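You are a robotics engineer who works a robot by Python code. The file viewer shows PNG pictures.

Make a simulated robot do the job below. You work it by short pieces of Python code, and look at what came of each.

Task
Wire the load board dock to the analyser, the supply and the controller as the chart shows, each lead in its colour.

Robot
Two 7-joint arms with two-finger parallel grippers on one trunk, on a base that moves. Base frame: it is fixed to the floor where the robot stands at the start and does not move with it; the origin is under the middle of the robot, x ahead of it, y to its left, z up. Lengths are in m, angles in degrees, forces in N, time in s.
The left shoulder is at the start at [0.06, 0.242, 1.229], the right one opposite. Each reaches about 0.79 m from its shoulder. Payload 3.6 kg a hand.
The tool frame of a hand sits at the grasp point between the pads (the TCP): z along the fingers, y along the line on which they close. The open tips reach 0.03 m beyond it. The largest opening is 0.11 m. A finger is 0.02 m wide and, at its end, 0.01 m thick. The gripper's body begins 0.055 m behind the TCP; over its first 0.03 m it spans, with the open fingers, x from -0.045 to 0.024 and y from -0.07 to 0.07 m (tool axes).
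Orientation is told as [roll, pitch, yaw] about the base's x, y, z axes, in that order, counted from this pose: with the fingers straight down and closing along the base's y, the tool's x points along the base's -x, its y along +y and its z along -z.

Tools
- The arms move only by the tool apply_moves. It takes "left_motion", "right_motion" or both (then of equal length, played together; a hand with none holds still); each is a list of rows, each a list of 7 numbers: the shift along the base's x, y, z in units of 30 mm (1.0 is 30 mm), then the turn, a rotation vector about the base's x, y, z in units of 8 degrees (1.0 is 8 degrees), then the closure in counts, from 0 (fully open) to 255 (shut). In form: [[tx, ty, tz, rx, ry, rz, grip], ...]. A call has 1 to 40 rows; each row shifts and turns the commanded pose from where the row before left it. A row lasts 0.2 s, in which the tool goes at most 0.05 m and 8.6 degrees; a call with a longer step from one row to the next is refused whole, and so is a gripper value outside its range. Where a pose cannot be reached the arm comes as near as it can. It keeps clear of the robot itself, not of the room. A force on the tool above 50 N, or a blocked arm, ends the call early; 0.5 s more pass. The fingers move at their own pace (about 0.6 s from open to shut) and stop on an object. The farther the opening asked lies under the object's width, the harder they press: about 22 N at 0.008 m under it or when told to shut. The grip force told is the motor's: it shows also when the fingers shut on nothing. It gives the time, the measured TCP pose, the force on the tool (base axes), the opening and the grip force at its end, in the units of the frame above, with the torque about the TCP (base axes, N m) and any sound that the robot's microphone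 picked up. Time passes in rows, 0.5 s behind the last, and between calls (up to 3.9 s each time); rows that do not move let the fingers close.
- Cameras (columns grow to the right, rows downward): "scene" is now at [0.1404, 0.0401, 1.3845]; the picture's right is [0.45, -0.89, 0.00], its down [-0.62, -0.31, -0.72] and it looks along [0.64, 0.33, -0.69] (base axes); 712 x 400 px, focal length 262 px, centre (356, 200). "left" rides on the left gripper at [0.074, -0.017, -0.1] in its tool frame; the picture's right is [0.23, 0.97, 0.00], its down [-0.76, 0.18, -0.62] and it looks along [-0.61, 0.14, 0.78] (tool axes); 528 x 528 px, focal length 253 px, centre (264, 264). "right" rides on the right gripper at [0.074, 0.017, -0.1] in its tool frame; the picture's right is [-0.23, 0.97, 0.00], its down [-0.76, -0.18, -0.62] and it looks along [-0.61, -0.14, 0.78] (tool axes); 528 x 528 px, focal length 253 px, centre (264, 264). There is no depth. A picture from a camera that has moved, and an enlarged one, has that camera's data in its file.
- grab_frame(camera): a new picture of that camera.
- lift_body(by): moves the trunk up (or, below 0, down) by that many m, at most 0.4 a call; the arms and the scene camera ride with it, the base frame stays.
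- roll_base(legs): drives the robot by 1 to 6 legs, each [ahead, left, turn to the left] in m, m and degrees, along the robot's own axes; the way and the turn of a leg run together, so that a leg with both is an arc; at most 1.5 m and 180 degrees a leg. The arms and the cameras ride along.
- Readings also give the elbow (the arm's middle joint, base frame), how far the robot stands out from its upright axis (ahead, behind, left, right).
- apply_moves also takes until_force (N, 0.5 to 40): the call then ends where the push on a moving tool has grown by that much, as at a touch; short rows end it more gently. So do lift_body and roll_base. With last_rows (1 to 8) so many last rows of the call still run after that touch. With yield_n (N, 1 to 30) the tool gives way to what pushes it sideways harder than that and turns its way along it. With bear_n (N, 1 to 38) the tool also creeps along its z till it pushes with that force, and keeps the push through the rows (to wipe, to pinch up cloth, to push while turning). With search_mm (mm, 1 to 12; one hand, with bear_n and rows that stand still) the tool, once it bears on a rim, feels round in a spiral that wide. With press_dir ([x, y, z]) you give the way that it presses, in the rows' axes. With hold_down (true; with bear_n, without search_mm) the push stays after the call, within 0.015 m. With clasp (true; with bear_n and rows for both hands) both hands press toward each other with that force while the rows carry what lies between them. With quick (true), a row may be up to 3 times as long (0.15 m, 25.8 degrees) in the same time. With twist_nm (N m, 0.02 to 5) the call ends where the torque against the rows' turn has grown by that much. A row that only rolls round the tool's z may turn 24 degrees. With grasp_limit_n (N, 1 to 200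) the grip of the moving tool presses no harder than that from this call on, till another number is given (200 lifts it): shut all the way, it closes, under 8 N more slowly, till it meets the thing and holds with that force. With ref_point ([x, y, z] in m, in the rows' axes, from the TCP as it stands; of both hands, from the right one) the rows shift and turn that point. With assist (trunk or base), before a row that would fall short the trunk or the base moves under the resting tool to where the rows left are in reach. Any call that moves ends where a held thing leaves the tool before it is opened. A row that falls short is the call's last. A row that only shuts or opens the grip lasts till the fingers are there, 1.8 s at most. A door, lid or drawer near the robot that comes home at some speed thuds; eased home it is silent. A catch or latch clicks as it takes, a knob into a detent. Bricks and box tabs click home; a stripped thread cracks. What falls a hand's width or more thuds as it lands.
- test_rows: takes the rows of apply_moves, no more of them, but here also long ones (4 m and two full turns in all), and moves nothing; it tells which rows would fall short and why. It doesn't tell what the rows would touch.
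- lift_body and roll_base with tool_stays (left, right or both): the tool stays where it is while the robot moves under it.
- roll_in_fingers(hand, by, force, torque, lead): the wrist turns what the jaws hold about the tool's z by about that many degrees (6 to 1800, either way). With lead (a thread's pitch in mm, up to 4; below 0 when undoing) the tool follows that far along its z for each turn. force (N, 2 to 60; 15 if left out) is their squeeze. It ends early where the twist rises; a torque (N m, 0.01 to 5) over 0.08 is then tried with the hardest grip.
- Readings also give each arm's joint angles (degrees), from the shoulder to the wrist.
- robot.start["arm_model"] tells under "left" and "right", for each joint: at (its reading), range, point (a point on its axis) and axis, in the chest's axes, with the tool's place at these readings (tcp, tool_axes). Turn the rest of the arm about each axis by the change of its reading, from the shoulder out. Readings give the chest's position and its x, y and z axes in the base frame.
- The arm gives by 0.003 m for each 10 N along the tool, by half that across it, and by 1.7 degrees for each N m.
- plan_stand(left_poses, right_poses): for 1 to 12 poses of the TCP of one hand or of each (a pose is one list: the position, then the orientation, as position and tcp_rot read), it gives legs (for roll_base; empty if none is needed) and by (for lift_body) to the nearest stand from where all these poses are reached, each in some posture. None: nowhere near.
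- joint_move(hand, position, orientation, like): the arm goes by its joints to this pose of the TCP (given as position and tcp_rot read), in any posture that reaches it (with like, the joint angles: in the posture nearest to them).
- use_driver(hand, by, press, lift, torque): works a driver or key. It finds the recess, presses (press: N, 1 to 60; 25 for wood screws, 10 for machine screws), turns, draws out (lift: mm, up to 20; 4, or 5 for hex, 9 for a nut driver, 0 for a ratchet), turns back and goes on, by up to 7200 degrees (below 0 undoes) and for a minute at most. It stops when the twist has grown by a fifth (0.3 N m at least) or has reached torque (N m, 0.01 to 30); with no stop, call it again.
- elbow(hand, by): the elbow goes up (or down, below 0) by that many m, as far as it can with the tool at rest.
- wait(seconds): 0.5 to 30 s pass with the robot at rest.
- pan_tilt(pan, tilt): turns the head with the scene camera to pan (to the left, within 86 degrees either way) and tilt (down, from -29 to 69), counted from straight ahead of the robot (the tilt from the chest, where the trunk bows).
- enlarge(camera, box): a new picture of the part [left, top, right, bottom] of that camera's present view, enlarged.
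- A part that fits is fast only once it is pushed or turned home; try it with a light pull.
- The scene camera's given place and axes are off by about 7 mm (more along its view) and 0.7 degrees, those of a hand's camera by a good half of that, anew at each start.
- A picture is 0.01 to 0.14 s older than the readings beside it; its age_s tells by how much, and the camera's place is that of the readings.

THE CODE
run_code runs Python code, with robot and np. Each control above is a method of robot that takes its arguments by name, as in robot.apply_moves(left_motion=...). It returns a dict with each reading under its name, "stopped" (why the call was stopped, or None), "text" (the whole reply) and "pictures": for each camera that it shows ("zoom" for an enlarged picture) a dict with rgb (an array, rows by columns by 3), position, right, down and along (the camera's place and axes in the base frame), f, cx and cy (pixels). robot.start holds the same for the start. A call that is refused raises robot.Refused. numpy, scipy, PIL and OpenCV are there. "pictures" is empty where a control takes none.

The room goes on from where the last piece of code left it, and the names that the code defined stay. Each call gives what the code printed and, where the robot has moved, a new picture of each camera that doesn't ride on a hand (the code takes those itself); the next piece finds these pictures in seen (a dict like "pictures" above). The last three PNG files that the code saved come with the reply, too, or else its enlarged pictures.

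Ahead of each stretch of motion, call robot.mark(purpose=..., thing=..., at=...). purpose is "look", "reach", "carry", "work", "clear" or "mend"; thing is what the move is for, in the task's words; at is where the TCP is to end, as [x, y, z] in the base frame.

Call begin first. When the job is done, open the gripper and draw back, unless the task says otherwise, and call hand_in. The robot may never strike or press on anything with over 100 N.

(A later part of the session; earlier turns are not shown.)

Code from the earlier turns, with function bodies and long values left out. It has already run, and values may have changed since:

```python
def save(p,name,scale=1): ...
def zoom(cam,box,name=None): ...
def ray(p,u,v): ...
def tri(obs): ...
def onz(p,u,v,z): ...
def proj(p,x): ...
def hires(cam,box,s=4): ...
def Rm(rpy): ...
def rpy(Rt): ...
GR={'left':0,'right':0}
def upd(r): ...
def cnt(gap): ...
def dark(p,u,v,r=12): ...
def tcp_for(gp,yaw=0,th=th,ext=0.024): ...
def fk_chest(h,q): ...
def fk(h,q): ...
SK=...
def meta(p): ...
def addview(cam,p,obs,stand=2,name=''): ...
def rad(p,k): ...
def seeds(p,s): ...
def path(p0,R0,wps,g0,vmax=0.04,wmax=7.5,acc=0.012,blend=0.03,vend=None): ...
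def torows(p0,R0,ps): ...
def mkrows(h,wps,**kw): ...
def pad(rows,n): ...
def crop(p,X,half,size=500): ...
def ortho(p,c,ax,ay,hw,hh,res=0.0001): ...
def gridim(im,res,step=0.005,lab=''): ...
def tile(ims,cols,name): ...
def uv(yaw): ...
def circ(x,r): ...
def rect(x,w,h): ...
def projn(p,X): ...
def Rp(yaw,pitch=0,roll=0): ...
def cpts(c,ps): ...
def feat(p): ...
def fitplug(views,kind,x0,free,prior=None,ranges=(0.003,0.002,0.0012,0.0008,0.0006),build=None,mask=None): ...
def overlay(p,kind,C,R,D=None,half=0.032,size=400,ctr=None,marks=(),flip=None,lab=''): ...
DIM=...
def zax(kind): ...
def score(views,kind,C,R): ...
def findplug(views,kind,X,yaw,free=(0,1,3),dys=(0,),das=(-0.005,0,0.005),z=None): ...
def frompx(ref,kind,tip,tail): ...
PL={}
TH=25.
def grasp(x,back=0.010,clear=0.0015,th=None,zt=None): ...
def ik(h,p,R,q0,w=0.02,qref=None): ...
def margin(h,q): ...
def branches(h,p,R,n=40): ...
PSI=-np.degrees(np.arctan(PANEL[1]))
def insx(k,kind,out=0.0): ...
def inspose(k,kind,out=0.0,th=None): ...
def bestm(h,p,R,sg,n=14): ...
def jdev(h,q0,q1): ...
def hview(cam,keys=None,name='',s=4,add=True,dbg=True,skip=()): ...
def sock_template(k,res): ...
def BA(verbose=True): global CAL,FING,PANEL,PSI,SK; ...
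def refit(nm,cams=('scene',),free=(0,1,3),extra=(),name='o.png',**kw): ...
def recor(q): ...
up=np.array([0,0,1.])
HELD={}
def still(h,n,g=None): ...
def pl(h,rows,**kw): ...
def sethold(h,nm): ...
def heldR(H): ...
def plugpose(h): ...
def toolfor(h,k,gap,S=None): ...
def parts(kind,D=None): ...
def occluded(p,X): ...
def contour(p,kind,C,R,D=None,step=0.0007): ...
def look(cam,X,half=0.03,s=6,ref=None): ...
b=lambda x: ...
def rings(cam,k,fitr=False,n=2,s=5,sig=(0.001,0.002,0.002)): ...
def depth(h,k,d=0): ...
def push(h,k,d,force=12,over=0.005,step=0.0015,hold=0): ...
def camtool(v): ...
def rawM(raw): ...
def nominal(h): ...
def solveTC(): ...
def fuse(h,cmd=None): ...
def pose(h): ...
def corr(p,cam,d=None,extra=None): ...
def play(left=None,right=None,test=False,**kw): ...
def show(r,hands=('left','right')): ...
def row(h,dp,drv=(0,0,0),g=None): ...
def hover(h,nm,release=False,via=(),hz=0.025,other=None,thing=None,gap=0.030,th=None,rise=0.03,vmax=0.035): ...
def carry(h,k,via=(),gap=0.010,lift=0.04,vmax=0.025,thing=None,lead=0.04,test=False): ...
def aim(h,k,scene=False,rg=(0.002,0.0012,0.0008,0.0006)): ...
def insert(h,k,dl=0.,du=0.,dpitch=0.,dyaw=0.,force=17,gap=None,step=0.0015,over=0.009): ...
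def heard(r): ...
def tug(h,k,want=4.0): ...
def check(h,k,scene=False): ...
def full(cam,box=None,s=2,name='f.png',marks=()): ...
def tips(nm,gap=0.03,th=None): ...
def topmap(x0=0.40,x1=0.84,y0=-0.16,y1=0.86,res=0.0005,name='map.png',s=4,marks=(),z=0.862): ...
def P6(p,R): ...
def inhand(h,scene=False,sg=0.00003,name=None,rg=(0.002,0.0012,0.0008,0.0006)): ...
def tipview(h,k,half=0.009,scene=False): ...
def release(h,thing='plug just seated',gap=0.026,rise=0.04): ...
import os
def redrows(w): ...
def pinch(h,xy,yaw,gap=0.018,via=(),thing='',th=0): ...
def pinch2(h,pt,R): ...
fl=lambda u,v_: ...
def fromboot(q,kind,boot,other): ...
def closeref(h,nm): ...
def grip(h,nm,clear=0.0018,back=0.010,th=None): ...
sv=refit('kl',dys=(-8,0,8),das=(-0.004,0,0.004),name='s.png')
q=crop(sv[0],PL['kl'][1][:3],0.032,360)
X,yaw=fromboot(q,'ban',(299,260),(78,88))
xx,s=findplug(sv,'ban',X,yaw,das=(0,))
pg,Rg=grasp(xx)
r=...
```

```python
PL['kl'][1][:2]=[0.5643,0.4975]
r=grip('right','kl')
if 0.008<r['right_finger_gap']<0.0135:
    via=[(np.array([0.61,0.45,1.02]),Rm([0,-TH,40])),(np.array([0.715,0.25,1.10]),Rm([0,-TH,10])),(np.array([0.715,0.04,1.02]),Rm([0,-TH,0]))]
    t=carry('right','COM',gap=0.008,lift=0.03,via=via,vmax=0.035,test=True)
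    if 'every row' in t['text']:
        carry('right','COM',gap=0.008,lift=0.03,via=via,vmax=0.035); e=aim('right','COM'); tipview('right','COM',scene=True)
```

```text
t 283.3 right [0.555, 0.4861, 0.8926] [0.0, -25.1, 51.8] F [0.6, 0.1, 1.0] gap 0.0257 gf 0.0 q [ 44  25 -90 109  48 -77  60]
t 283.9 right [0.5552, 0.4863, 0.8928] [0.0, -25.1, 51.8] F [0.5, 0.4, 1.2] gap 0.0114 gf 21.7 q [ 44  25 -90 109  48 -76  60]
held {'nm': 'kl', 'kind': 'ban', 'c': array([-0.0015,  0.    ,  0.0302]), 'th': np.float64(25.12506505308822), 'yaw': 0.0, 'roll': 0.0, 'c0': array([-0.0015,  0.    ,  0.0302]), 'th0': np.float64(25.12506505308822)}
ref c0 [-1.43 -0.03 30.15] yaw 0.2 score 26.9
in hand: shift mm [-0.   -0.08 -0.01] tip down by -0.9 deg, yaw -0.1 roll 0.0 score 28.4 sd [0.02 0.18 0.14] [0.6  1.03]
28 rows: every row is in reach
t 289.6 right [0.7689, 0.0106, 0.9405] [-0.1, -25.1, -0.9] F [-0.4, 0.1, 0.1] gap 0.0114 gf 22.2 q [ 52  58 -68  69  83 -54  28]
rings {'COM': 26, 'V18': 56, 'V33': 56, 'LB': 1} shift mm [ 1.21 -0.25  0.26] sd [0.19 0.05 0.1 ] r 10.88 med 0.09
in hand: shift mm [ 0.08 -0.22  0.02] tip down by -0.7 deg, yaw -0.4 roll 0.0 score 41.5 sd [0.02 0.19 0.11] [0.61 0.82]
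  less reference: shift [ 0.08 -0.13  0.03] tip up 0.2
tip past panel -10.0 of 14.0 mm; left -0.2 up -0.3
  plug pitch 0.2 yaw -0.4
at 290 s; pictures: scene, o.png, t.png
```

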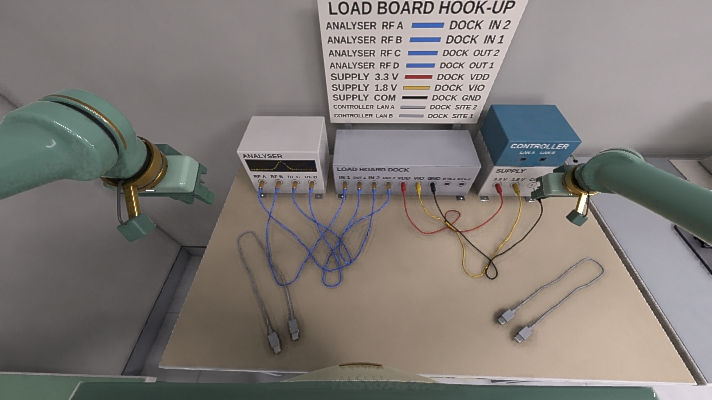

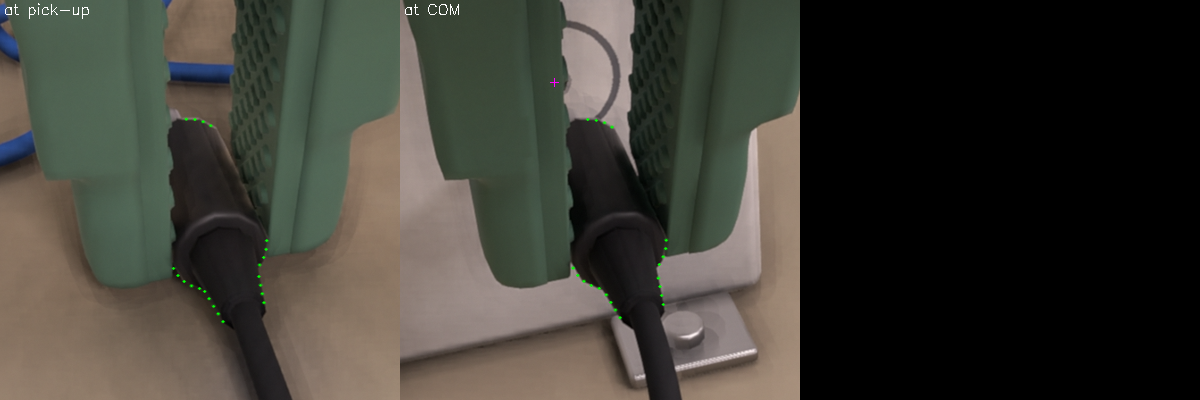

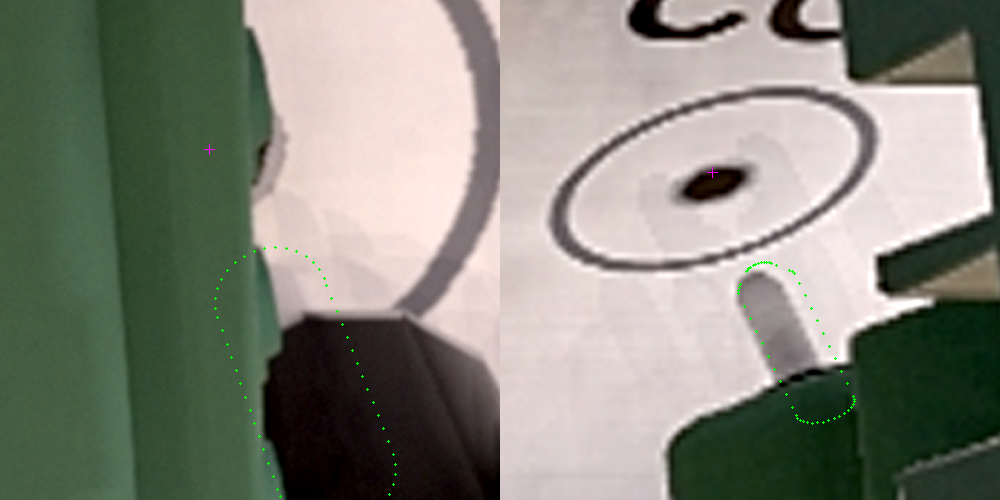

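```python
r=insert('right','COM',dl=-0.0002,du=0.0001,force=16)
if heard(r): tug('right','COM',5.0)
e=aim('right','COM')
ims=[]
for nm in('g1a','g1b','g2l','g2r'):
    sv=refit(nm,das=(0,),name='a.png'); x=PL[nm][1]; ims.append(crop(sv[0],x[:3]+uv(x[3])[0]*0.005,0.026,380)['rgb'])
os.remove('a.png'); tile(ims,4,'s.png')
ims=[gridim(ortho(look('scene',SK[k]),SK[k],uv(PSI)[1],-up,0.018,0.015,0.0001),0.0001,lab=k) for k in('S1','S2','LA','LB')]; tile(ims,4,'t.png')
```

```text
t 294.0 right [0.7927, 0.0085, 0.9421] [0.0, -24.4, -0.7] F [-5.7, 0.2, 1.3] gap 0.0115 gf 22.2 q [ 54  53 -66  60  86 -56  23]
  > heard: snap
  > stopped in row 20 (right hand): the force on the tool changed by as much as was asked; the commanded pose now lies on the row's line, as far along as the tool got
20 rows
t 295.1 right [0.7923, 0.0085, 0.9417] [-0.1, -25.1, -0.8] F [3.2, -0.5, 0.2] gap 0.0115 gf 22.1 q [ 54  54 -66  62  85 -55  24]
rings {'COM': 11, 'V18': 56, 'V33': 56, 'LB': 0} shift mm [ 1.16 -0.77  0.28] sd [0.29 0.1  0.15] r 10.88 med 0.10
in hand: shift mm [ 0.02 -0.18 -0.01] tip down by -0.1 deg, yaw -0.4 roll 0.0 score 38.6 sd [0.02 0.22 0.13] [0.72 0.95]
  less reference: shift [ 0.03 -0.1   0.  ] tip up 0.8
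tip past panel 13.1 of 14.0 mm; left 0.0 up 0.7
  plug pitch 0.7 yaw -0.1
g1a [  0.4873   0.1671   0.8653 122.3171   0.    ] moved [ 0.6 -0.2  0.5] score 32.6
g1b [  0.453    0.1431   0.8653 122.0641   0.    ] moved [ 0.6 -0.2  0.5] score 31.1
g2l [   0.4358    0.6694    0.8653 -148.4361    0.    ] moved [ 0.6 -0.3  0.5] score 37.0
g2r [   0.4616    0.6338    0.8653 -156.2772    0.    ] moved [ 2.9 -0.5  0.5] score 14.6
at 295 s; pictures: scene, o.png, s.png, t.png
```

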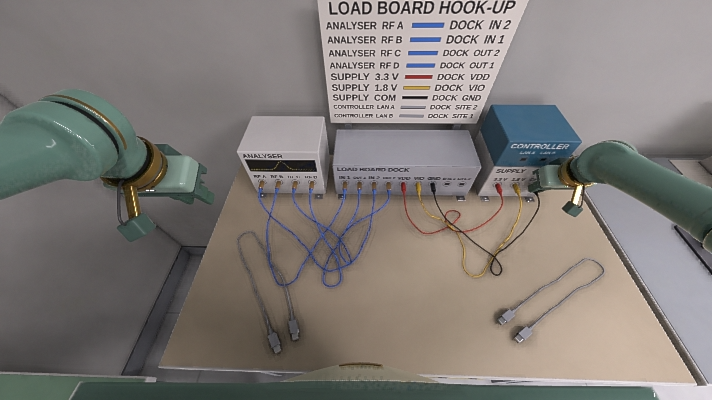

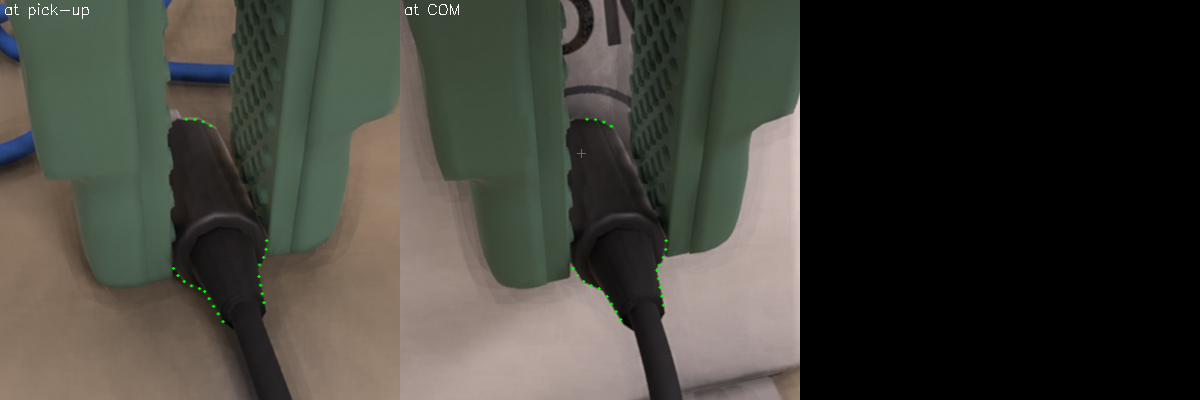

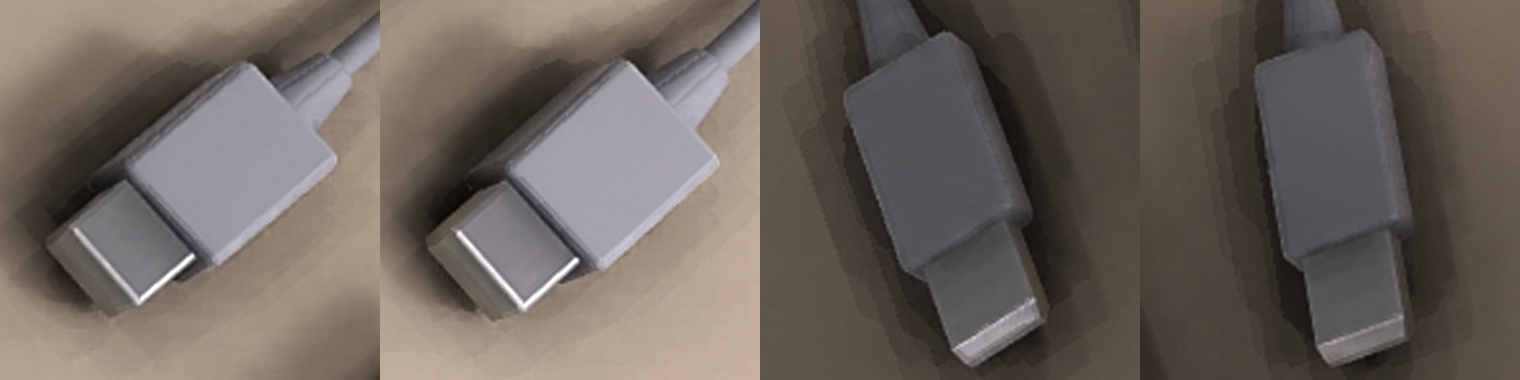

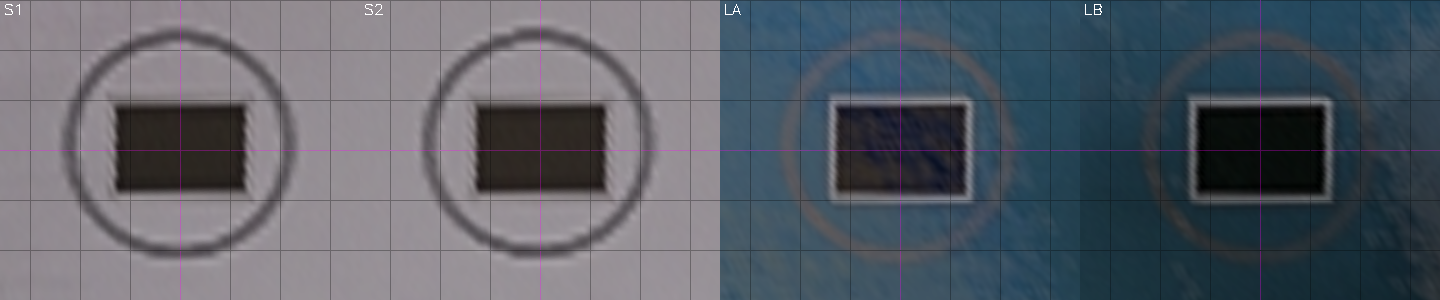

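```python
TH=20.
pg,Rg=grasp(PL['g1a'][1],back=0.011)
via=[(np.array([0.68,0.04,1.0]),Rm([0,-22,30])),(pg+[0.015,-0.015,0.06],Rm([0,-20,110]))]
p0,R0=pose('right'); t=pl('right',mkrows('right',[(p0+[-0.012,0,0.04],R0,200)]+[(p,R,200) for p,R in via]+[(pg,Rg,200)]),test=True)
if 'every row' in t['text']:
    r=hover('right','g1a',release=True,via=via,thing='grey lead, for SITE 2',gap=0.030,rise=0.04,vmax=0.04)
    xs=PL['g1a'][1].copy(); vs=refit('g1a',cams=('right',),das=(-0.002,0,0.002))
    keys=['w','h','L','nw','nh','pl']; b=lambda x:(x[:3],Rp(*x[3:6]),dict(zip(keys,x[6:])))
    xx,i=fitplug(vs,'lan',[*PL['g1a'][1],*[DIM['lan'][k] for k in keys]],[0,1,3,6,8,9,11],build=b,ranges=(0.001,0.0008,0.0006)); print(xx[:4],xx[6:]*1000)
    x=PL['g1a'][1]; tile([overlay(vs[0],'lan',x[:3],Rp(*x[3:6]),size=600,half=0.028)],1,'o.png')
```

```text
21 rows: every row is in reach
t 295.9 right [0.7894, 0.0089, 0.9412] [-0.1, -25.1, -0.8] F [0.3, -0.4, -0.3] gap 0.0264 gf 0.0 q [ 54  54 -66  62  85 -55  24]
t 300.8 right [0.4915, 0.159, 0.9179] [0.1, -19.9, 121.8] F [0.0, -0.1, -0.4] gap 0.0296 gf 0.0 q [ 36  76 -74 114 102 -69 -70]
g1a [  0.4853   0.1674   0.8653 122.4561   0.    ] moved [-1.9  0.3  0. ] score 24.9
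[  0.4851   0.1679   0.8653 122.2675] [ 7.882   6.     25.4033  5.7462  4.     12.6961]
at 301 s; pictures: scene, o.png
```

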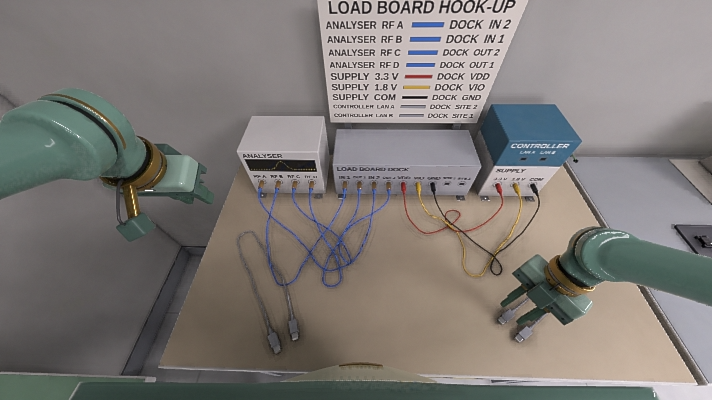

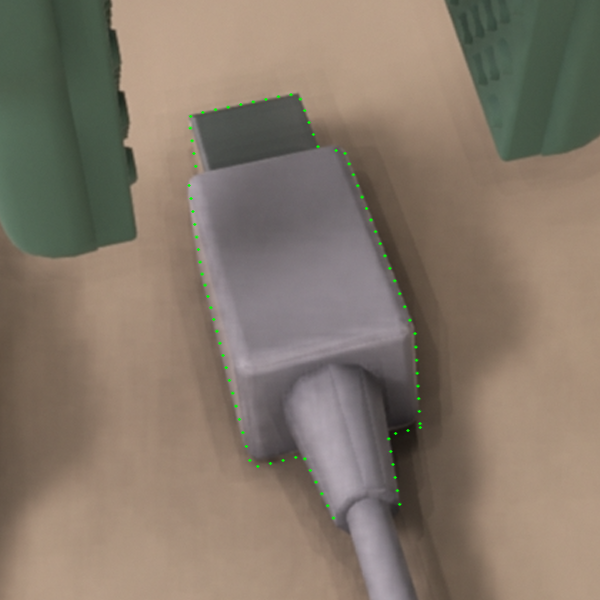

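```python
DIM['lan'].update(w=0.00785,pl=0.0132)
PL['g1a'][1][:2]=[0.4857,0.1673]
r=grip('right','g1a',back=0.011)
if 0.012<r['right_finger_gap']<0.017:
    via=[(np.array([0.55,0.17,0.99]),Rm([0,-TH,100])),(np.array([0.67,0.195,1.0]),Rm([0,-TH,35]))]
    t=carry('right','S2',gap=0.008,lift=0.03,via=via,vmax=0.035,test=True)
    if 'every row' in t['text']:
        carry('right','S2',gap=0.008,lift=0.03,via=via,vmax=0.035); e=aim('right','S2'); tipview('right','S2',half=0.013,scene=True)
```

```text
t 302.0 right [0.4927, 0.1574, 0.8931] [0.2, -20.0, 122.4] F [0.2, 0.1, -0.3] gap 0.0296 gf 0.1 q [ 35  73 -74 110 100 -67 -73]
t 302.6 right [0.4931, 0.1574, 0.8929] [0.2, -20.0, 122.4] F [0.4, 0.6, 1.6] gap 0.015 gf 22.4 q [ 35  73 -74 110 100 -67 -73]
held {'nm': 'g1a', 'kind': 'lan', 'c': array([-0.0017,  0.    ,  0.0301]), 'th': np.float64(19.98937018092981), 'yaw': 0.0, 'roll': 0.0, 'c0': array([-0.0017,  0.    ,  0.0301]), 'th0': np.float64(19.98937018092981)}
ref c0 [-3.   -0.36 30.55] yaw -0.0 score 25.9
in hand: shift mm [0.12 0.01 0.08] tip down by 0.5 deg, yaw 0.0 roll 0.1 score 25.0 sd [0.02 0.08 0.17] [0.29 0.63 1.16]
25 rows: every row is in reach
t 307.7 right [0.7759, 0.2053, 0.9419] [0.3, -20.0, -1.0] F [0.6, -0.1, -0.2] gap 0.015 gf 22.2 q [ 54  42 -68  82  71 -77  64]
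rings {'S2': 31, 'S1': 72, 'GND': 56, 'V33': 56} shift mm [ 0.62 -1.08  0.46] sd [0.12 0.05 0.08] r 10.88 med 0.17
in hand: shift mm [0.04 0.11 0.04] tip down by 0.5 deg, yaw 0.4 roll -0.1 score 30.7 sd [0.02 0.09 0.1 ] [0.32 0.46 1.07]
  less reference: shift [-0.09  0.1  -0.04] tip up 0.0
tip past panel -8.4 of 13.2 mm; left 1.8 up -0.3
  plug pitch 0.0 yaw 0.4
at 308 s; pictures: scene, o.png, t.png
```

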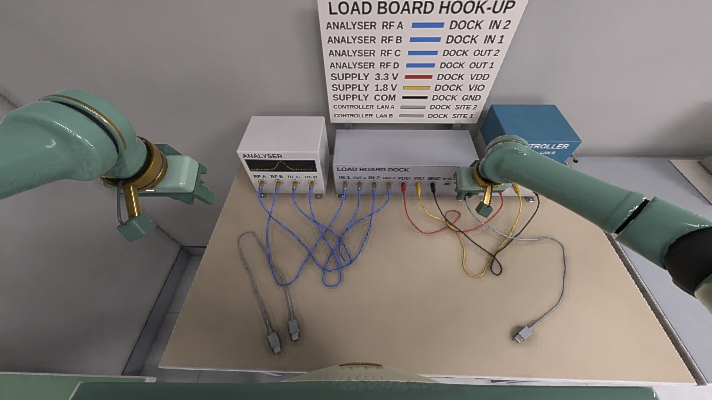

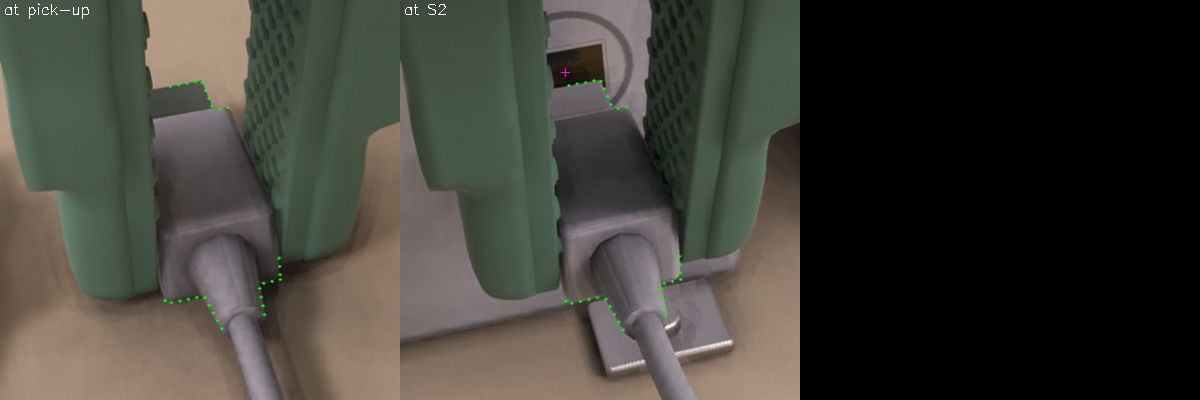

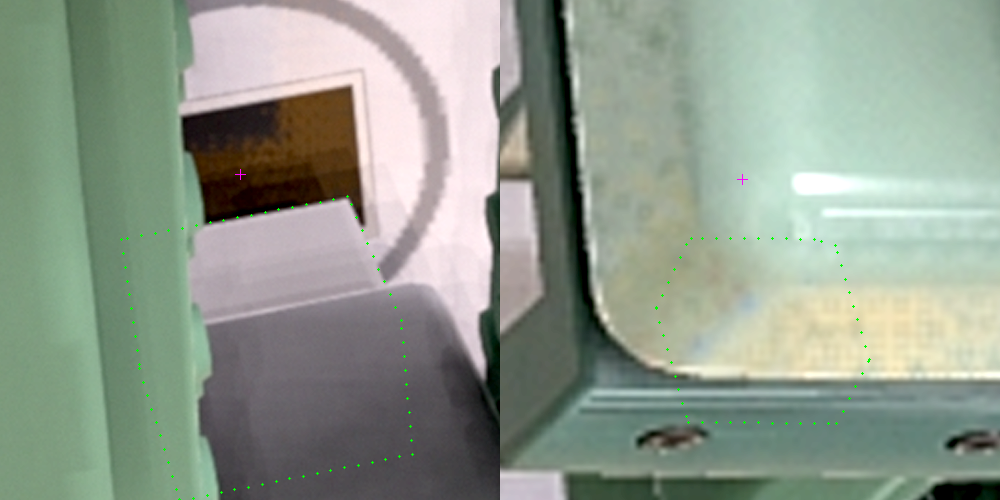

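```python
r=insert('right','S2',dl=-0.0017,du=0.0003,force=16)
if heard(r): tug('right','S2',5.0)
e=aim('right','S2')
```

```text
t 312.1 right [0.7979, 0.2024, 0.9419] [0.2, -19.3, -0.9] F [-6.4, 0.0, 1.3] gap 0.015 gf 22.1 q [ 56  38 -67  75  73 -76  59]
  > heard: snap
  > stopped in row 19 (right hand): the force on the tool changed by as much as was asked; the commanded pose now lies on the row's line, as far along as the tool got
20 rows
t 313.1 right [0.7974, 0.2025, 0.9415] [0.0, -20.2, -0.9] F [7.3, 0.7, -2.5] gap 0.015 gf 22.3 q [ 55  39 -67  76  71 -76  60]
rings {'S2': 18, 'S1': 72, 'GND': 55, 'V33': 56} shift mm [ 0.79 -1.5  -0.7 ] sd [0.11 0.05 0.08] r 10.88 med 0.18
in hand: shift mm [-0.07 -0.06 -0.05] tip down by 0.8 deg, yaw -0.3 roll 0.1 score 21.4 sd [0.02 0.23 0.1 ] [0.7  0.7  1.13]
  less reference: shift [-0.19 -0.07 -0.13] tip up 0.3
tip past panel 13.2 of 13.2 mm; left -0.5 up 0.1
  plug pitch 0.5 yaw -0.1
at 313 s; pictures: scene, o.png
```

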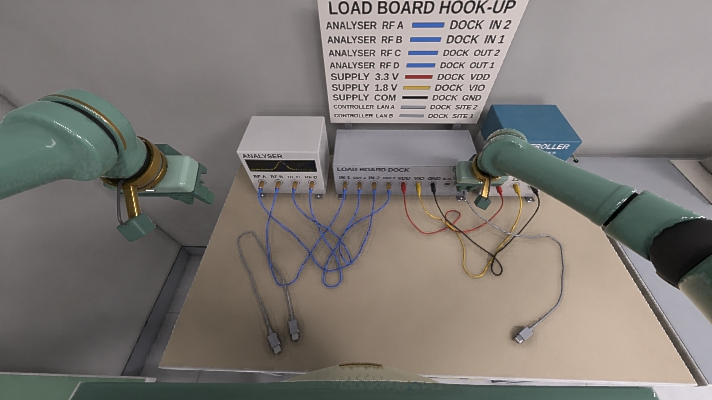

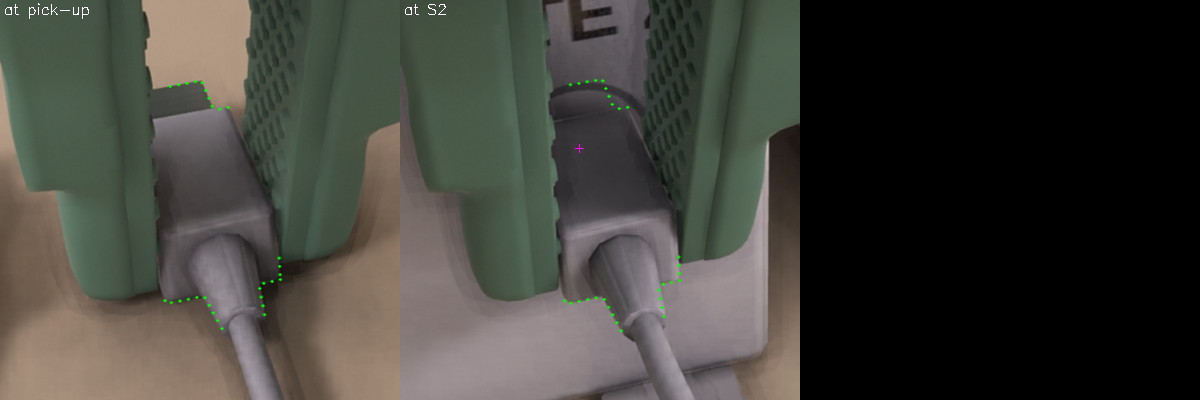

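```python
sv=refit('g1b',das=(-0.003,0,0.003),dys=(-5,0,5),name='s.png')
pg,Rg=grasp(PL['g1b'][1],back=0.011)
via=[(np.array([0.67,0.18,1.0]),Rm([0,-20,30])),(pg+[0.015,-0.005,0.055],Rm([0,-20,110]))]
p0,R0=pose('right'); t=pl('right',mkrows('right',[(p0+[-0.012,0,0.04],R0,200)]+[(p,R,200) for p,R in via]+[(pg,Rg,200)]),test=True)
if 'every row' in t['text']:
    r=hover('right','g1b',release=True,via=via,thing='other plug of the grey lead, for LAN A',gap=0.030,rise=0.04,vmax=0.04)
    xs=PL['g1b'][1].copy(); vs=refit('g1b',cams=('right',),das=(-0.002,0,0.002))
```

```text
g1b [  0.4527   0.1434   0.8653 121.182    0.    ] moved [-0.3  0.3  0. ] score 31.8
21 rows: every row is in reach
t 314.6 right [0.7971, 0.2039, 0.9419] [0.1, -20.2, -1.0] F [-0.3, -0.4, -0.4] gap 0.026 gf 0.1 q [ 55  39 -67  76  72 -76  60]
t 319.2 right [0.4545, 0.1327, 0.9183] [-0.3, -20.0, 121.6] F [-0.4, 0.7, 0.0] gap 0.03 gf 0.1 q [ 29  83 -72 118 100 -62 -76]
g1b [  0.4501   0.1447   0.8653 121.4367   0.    ] moved [-2.7  1.3  0. ] score 28.6
at 319 s; pictures: scene, s.png, o.png
```

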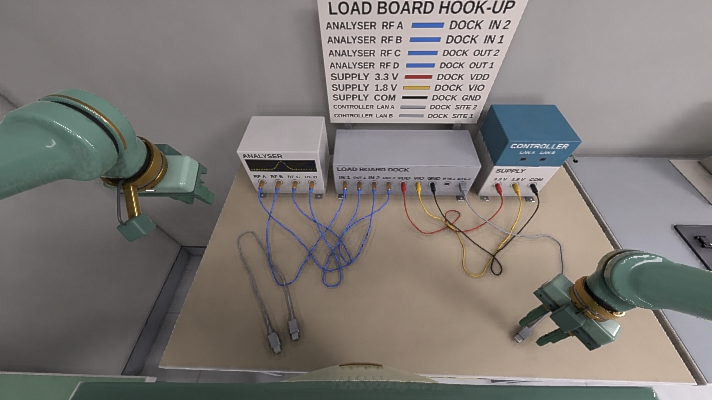

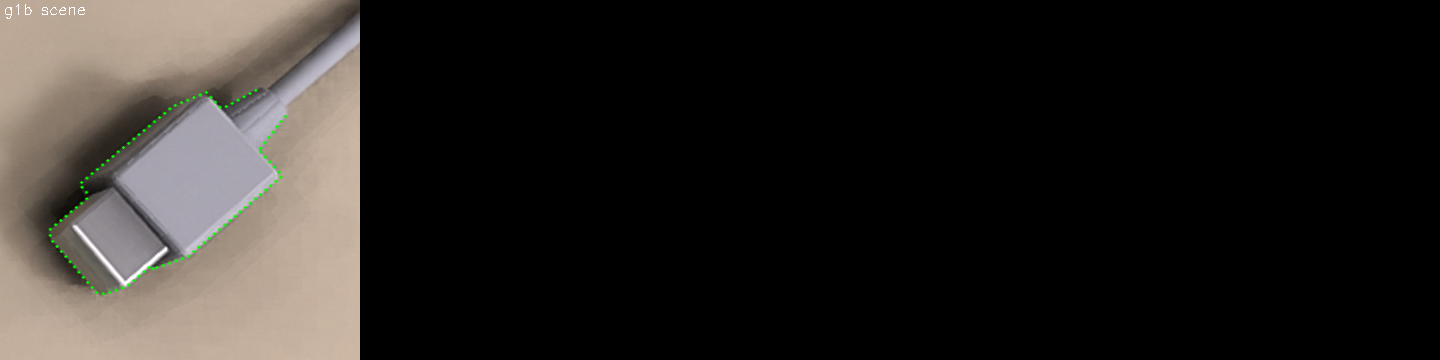

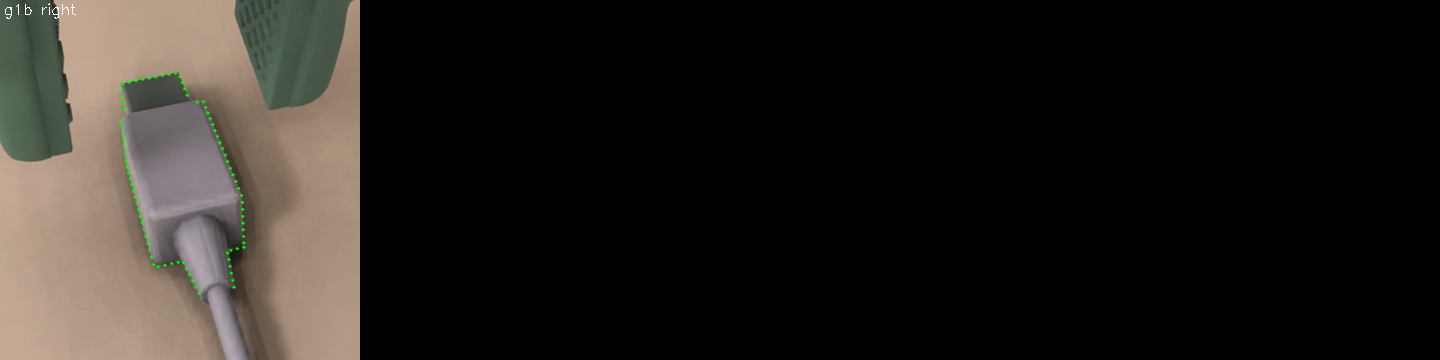

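```python
r=grip('right','g1b',back=0.011)
if 0.012<r['right_finger_gap']<0.017:
    via=[(np.array([0.53,0.12,1.0]),Rm([0,-TH,100])),(np.array([0.66,0.085,1.06]),Rm([0,-TH,35]))]
    t=carry('right','LA',gap=0.008,lift=0.03,via=via,vmax=0.035,test=True)
    if 'every row' in t['text']:
        carry('right','LA',gap=0.008,lift=0.03,via=via,vmax=0.035); e=aim('right','LA'); tipview('right','LA',half=0.013,scene=True)
        big=corr(hires('right',[132,132,396,396],4),'right')
        tile([gridim(ortho(big,SK[k],uv(PSI)[1],-up,0.018,0.015,0.0001),0.0001,lab=k) for k in('LA','LB')],2,'s.png')
```

```text
t 320.7 right [0.458, 0.1355, 0.8926] [0.4, -19.9, 121.2] F [-0.6, -0.4, -0.1] gap 0.03 gf 0.1 q [ 28  79 -72 113  98 -61 -76]
t 321.3 right [0.4583, 0.1355, 0.8928] [0.5, -20.0, 121.2] F [-0.6, 0.5, -0.2] gap 0.0155 gf 22.0 q [ 28  79 -72 113  98 -61 -76]
held {'nm': 'g1b', 'kind': 'lan', 'c': array([-0.0017,  0.    ,  0.0299]), 'th': np.float64(19.938198366422988), 'yaw': 0.0, 'roll': 0.0, 'c0': array([-0.0017,  0.    ,  0.0299]), 'th0': np.float64(19.938198366422988)}
ref c0 [-3.41 -0.7  30.49] yaw 0.0 score 25.2
in hand: shift mm [0.33 0.05 0.21] tip down by 1.6 deg, yaw -0.1 roll -0.5 score 27.1 sd [0.02 0.08 0.14] [0.29 0.49 1.46]
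25 rows: every row is in reach
t 326.5 right [0.7724, 0.0835, 1.039] [-0.4, -20.1, -0.8] F [-0.1, 0.0, -0.4] gap 0.0155 gf 21.6 q [ 58  58 -61  85  87 -83  50]
rings {'LA': 28, 'LB': 35, 'V33': 56, 'V18': 39} shift mm [ 0.03 -0.34 -0.14] sd [0.16 0.08 0.15] r 10.88 med 0.30
in hand: shift mm [ 0.34 -0.03  0.2 ] tip down by 1.7 deg, yaw 0.2 roll -1.3 score 32.3 sd [0.02 0.12 0.07] [0.46 0.36 1.19]
  less reference: shift [ 0.01 -0.09 -0.01] tip up 0.1
tip past panel -7.8 of 13.2 mm; left 0.5 up -0.2
  plug pitch 0.2 yaw 0.2
at 326 s; pictures: scene, o.png, t.png, s.png
```

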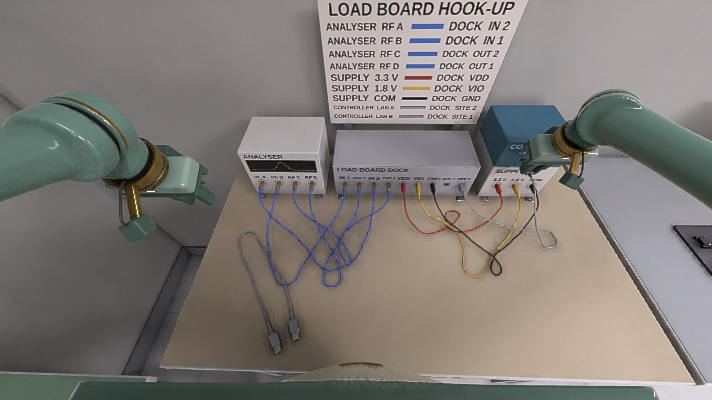

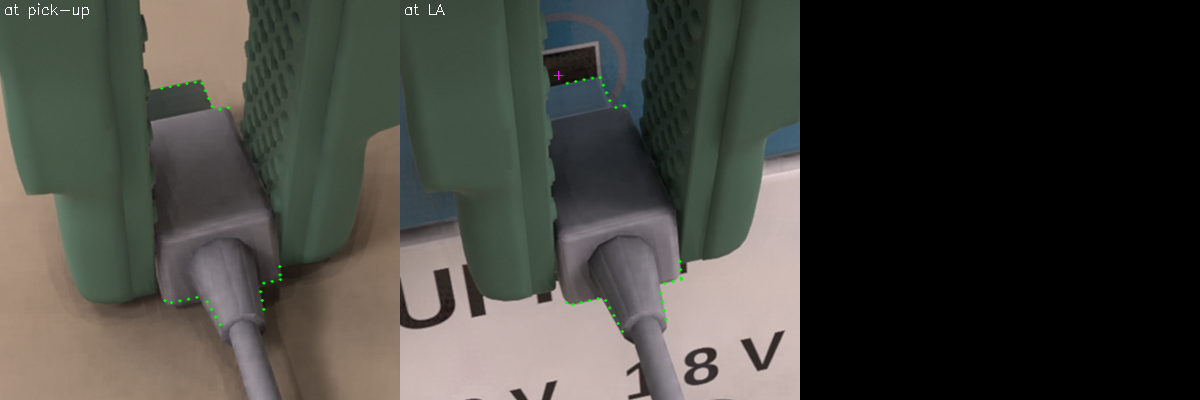

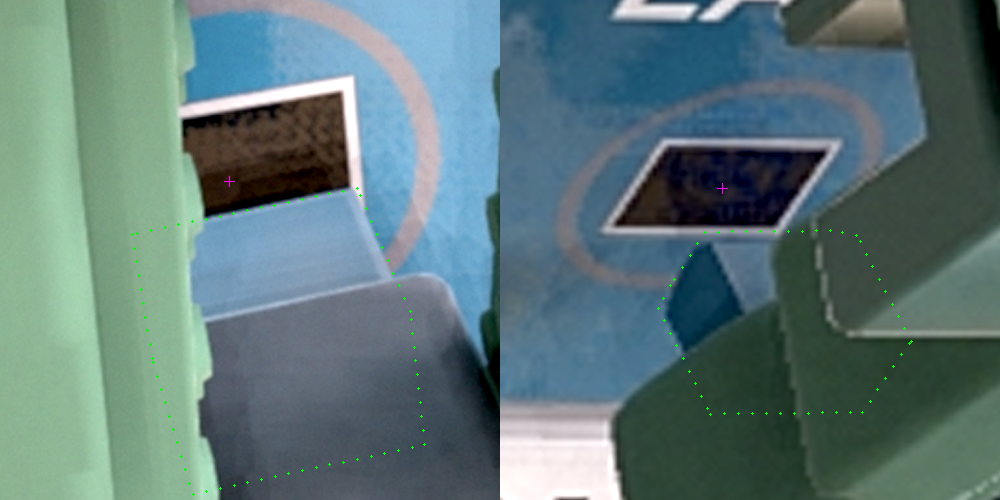

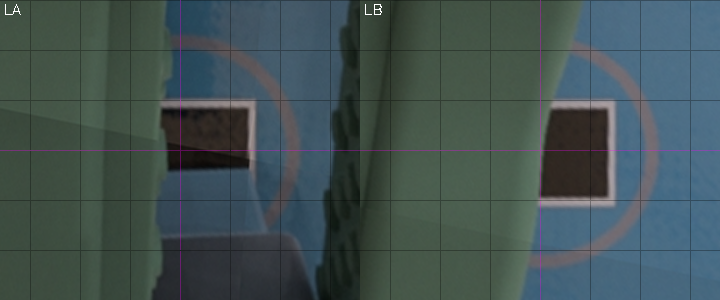

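```python
r=insert('right','LA',dl=-0.0006,du=0.0004,force=16)
if heard(r): tug('right','LA',4.0)
e=aim('right','LA')
PL['g2r'][1][:4]=[0.461,0.630,zax('lan'),-160]; sv=refit('g2r',das=(-0.003,0,0.003),dys=(-5,0,5),name='s.png')
big=topmap(0.39,0.80,0.44,0.88,res=0.0004,name='map.png',s=6)
x=PL['g2r'][1]
for th in(20,12):
    pg,Rg=grasp(x,back=0.011,th=th); p0,R0=pose('right')
    pl('right',mkrows('right',[(p0+[-0.012,0,0.04],R0,200),(np.array([0.66,0.2,1.05]),Rm([0,-20,50]),200),(np.array([0.55,0.45,1.0]),Rm([0,-20,140]),200),(pg+up*0.05,Rg,200),(pg,Rg,200)]),test=True)
```

```text
t 331.1 right [0.7967, 0.0817, 1.0393] [-0.5, -19.3, -0.7] F [-5.8, -1.0, 1.3] gap 0.0154 gf 21.7 q [ 61  53 -61  77  88 -84  46]
  > heard: snap
  > stopped in row 20 (right hand): the force on the tool changed by as much as was asked; the commanded pose now lies on the row's line, as far along as the tool got
20 rows
t 332.1 right [0.7964, 0.0818, 1.039] [-0.5, -19.8, -0.8] F [1.6, -1.7, -1.0] gap 0.0154 gf 22.3 q [ 60  53 -61  78  87 -84  47]
rings {'LA': 13, 'LB': 64, 'V33': 56, 'V18': 40} shift mm [ 0.67 -1.67  0.17] sd [0.13 0.07 0.13] r 10.88 med 0.11
in hand: shift mm [ 0.38 -0.05  0.22] tip down by 1.4 deg, yaw -0.1 roll -0.9 score 25.3 sd [0.02 0.21 0.12] [0.73 1.22 1.46]
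  less reference: shift [ 0.05 -0.1   0.02] tip up -0.1
tip past panel 14.6 of 13.2 mm; left -0.5 up -0.9
  plug pitch -0.3 yaw -0.1
g2r [   0.4619    0.632     0.8653 -161.1541    0.    ] moved [0.9 2.  0. ] score 32.4
32 rows: every row is in reach
32 rows: every row is in reach
at 332 s; pictures: scene, o.png, s.png, map.png
```

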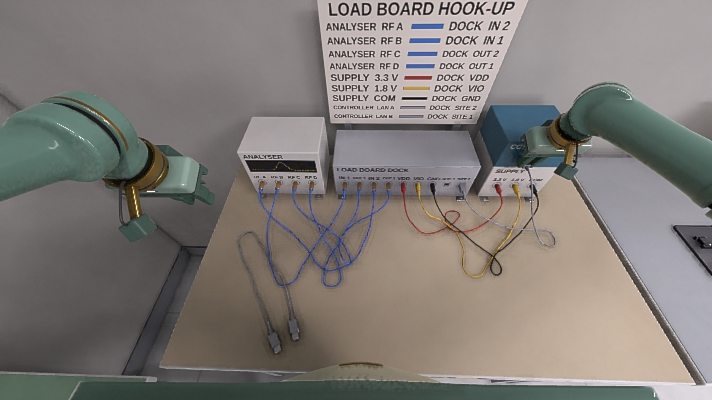

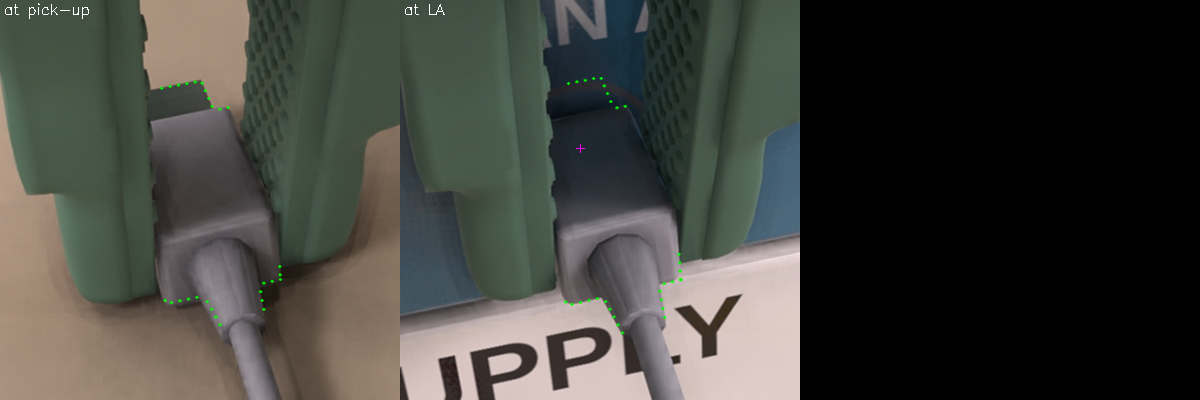

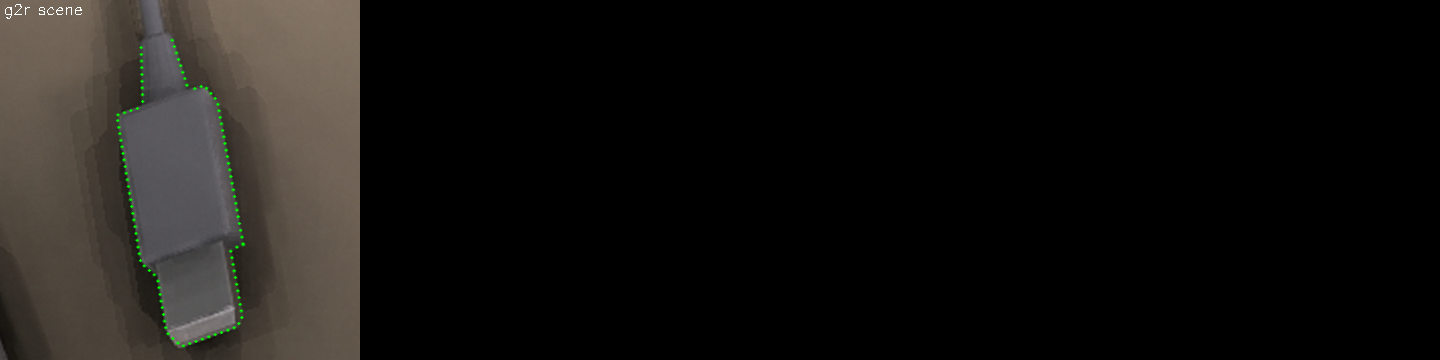

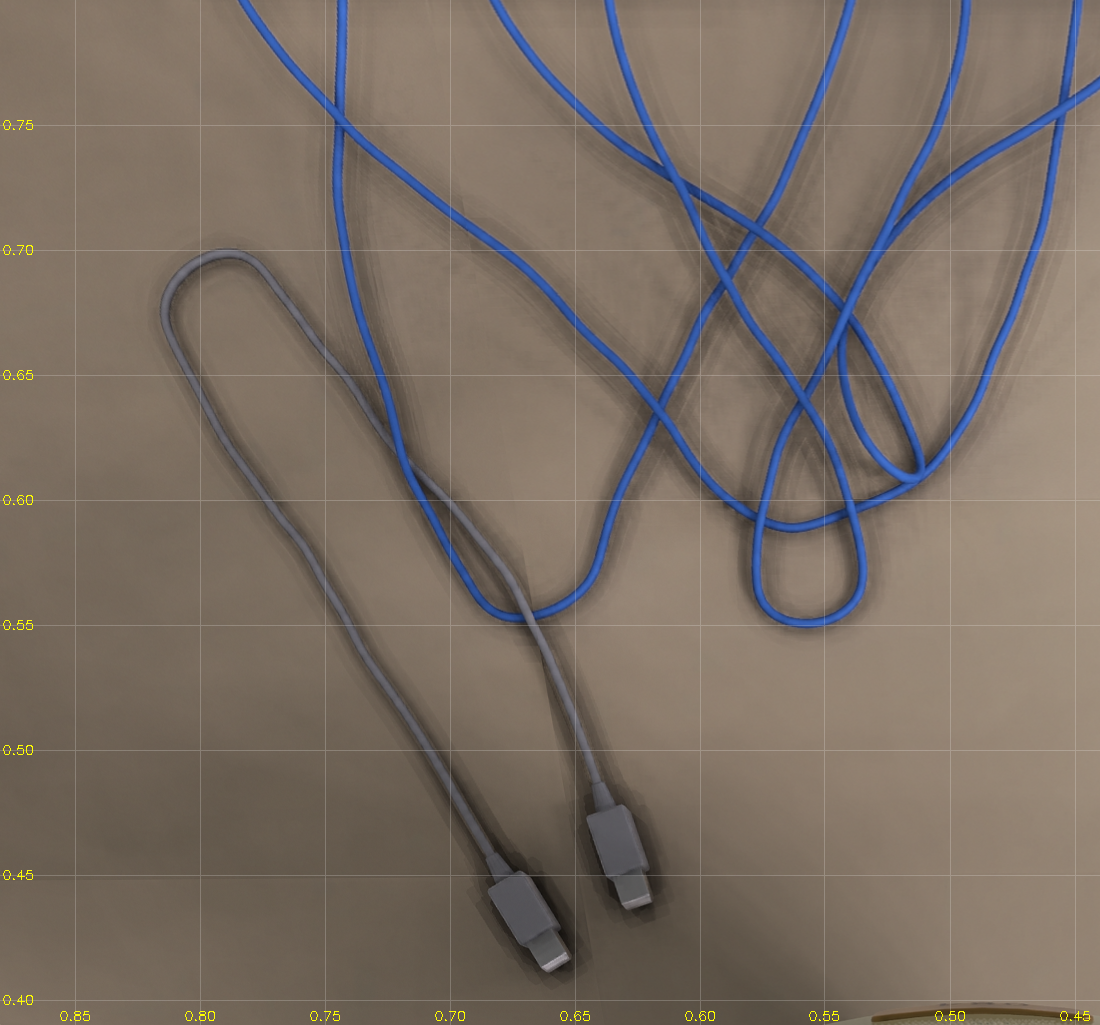

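```python
x0_=pose('right')[0]; r=tug('right','LA',4.0)
if r['right_force'][0]>2 and abs(pose('right')[0][0]-x0_[0])<0.0015:
    pg,Rg=grasp(PL['g2r'][1],back=0.011)
    via=[(np.array([0.66,0.2,1.05]),Rm([0,-20,50])),(np.array([0.55,0.45,1.0]),Rm([0,-20,140])),(pg+[0.005,-0.01,0.05],Rg)]
    r=hover('right','g2r',release=True,via=via,thing='last grey lead, for LAN B',gap=0.028,rise=0.035,vmax=0.04)
    xs=PL['g2r'][1].copy(); vs=refit('g2r',cams=('right',),das=(-0.002,0,0.002))
    pg,Rg=grasp(PL['g2r'][1],back=0.011)
    pl('right',mkrows('right',[(pg,Rg,200),(pg+up*0.03,Rg,255),(np.array([0.44,0.55,0.94]),Rg,255),(np.array([0.44,0.25,0.95]),Rg,255),(np.array([0.46,-0.06,0.96]),Rg,255)]),test=True)
```

```text
t 332.8 right [0.7963, 0.0818, 1.039] [-0.5, -19.9, -0.8] F [6.8, -2.8, -2.3] gap 0.0154 gf 22.2 q [ 60  54 -61  79  87 -83  47]
t 334.3 right [0.7965, 0.0819, 1.0392] [-0.5, -19.8, -0.8] F [-0.5, -0.9, -0.2] gap 0.0261 gf 0.1 q [ 60  53 -60  78  87 -84  47]
t 341.1 right [0.4691, 0.6363, 0.9185] [0.0, -20.2, -161.2] F [-0.4, 0.1, 0.9] gap 0.0269 gf 0.1 q [  50  -19  -88   63  104 -116  -76]
g2r [   0.4585    0.6324    0.8653 -160.8444    0.    ] moved [-3.5  0.4  0. ] score 27.7
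22 rows: every row is in reach
at 341 s; pictures: scene, o.png
```

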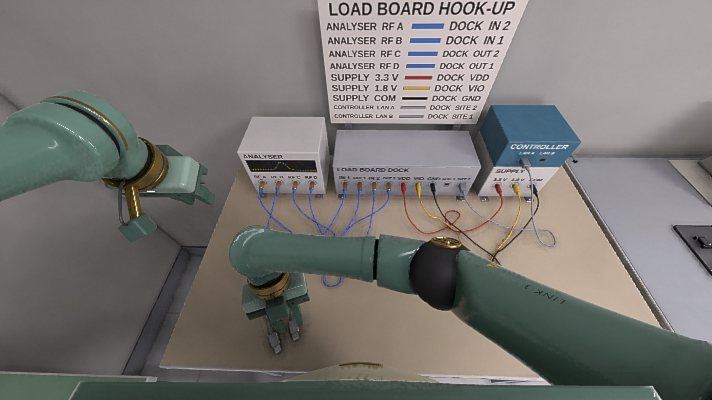

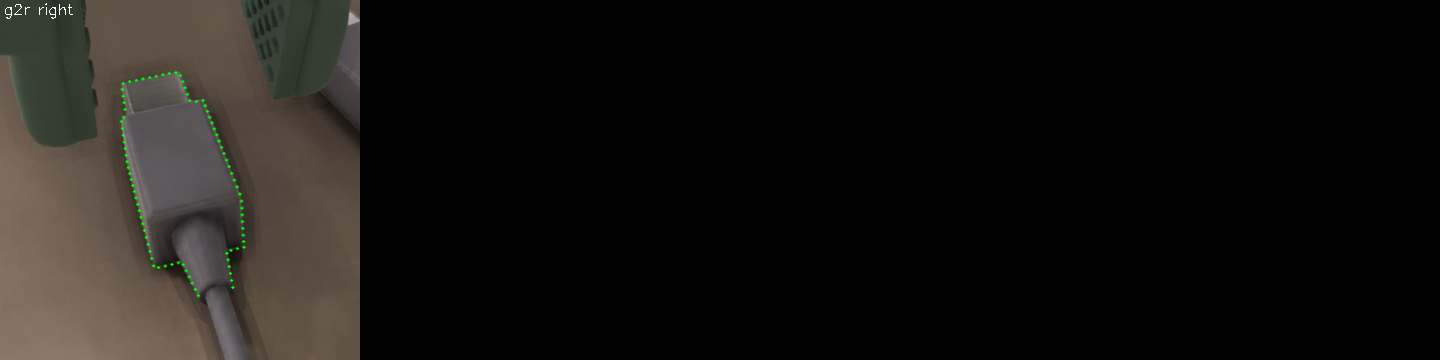

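```python
r=grip('right','g2r',back=0.0105)
if 0.012<r['right_finger_gap']<0.017:
    p0,R0=pose('right'); Rk=Rm([0,-20,205])
    robot.mark(purpose='carry',thing='grey lead: draw it out of the blue loop, to LAN B',at=list(map(float,toolfor('right','LB',0.008)[0])))
    r=pl('right',mkrows('right',[(p0+up*0.03,R0,255),(np.array([0.445,0.55,0.94]),Rk,255),(np.array([0.44,0.24,0.945]),Rk,255)],vmax=0.02,acc=0.006))
    big=topmap(0.39,0.80,0.2,0.86,res=0.0005,name='map.png',s=5)
```

```text
t 342.5 right [0.4711, 0.635, 0.8913] [0.3, -19.6, -160.9] F [0.6, 0.3, 0.7] gap 0.0269 gf 0.1 q [  53  -21  -97   58  104 -105  -84]
t 343.0 right [0.4703, 0.6362, 0.8932] [0.5, -19.7, -161.0] F [-0.7, 0.8, -0.7] gap 0.015 gf 22.0 q [  53  -21  -97   58  104 -105  -84]
held {'nm': 'g2r', 'kind': 'lan', 'c': array([-0.0019,  0.    ,  0.0296]), 'th': np.float64(19.705384101340854), 'yaw': 0.0, 'roll': 0.0, 'c0': array([-0.0019,  0.    ,  0.0296]), 'th0': np.float64(19.705384101340854)}
ref c0 [-2.32 -0.21 29.81] yaw 1.1 score 22.4
in hand: shift mm [0.24 0.03 0.15] tip down by 0.8 deg, yaw 0.7 roll -1.5 score 23.3 sd [0.02 0.08 0.17] [0.39 0.62 1.75]
t 348.4 right [0.4408, 0.2392, 0.9454] [-0.3, -20.2, -155.0] F [-0.1, 0.6, 0.2] gap 0.015 gf 21.6 q [  58   56  -98  129  100 -105  -95]
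at 349 s; pictures: scene, map.png
```

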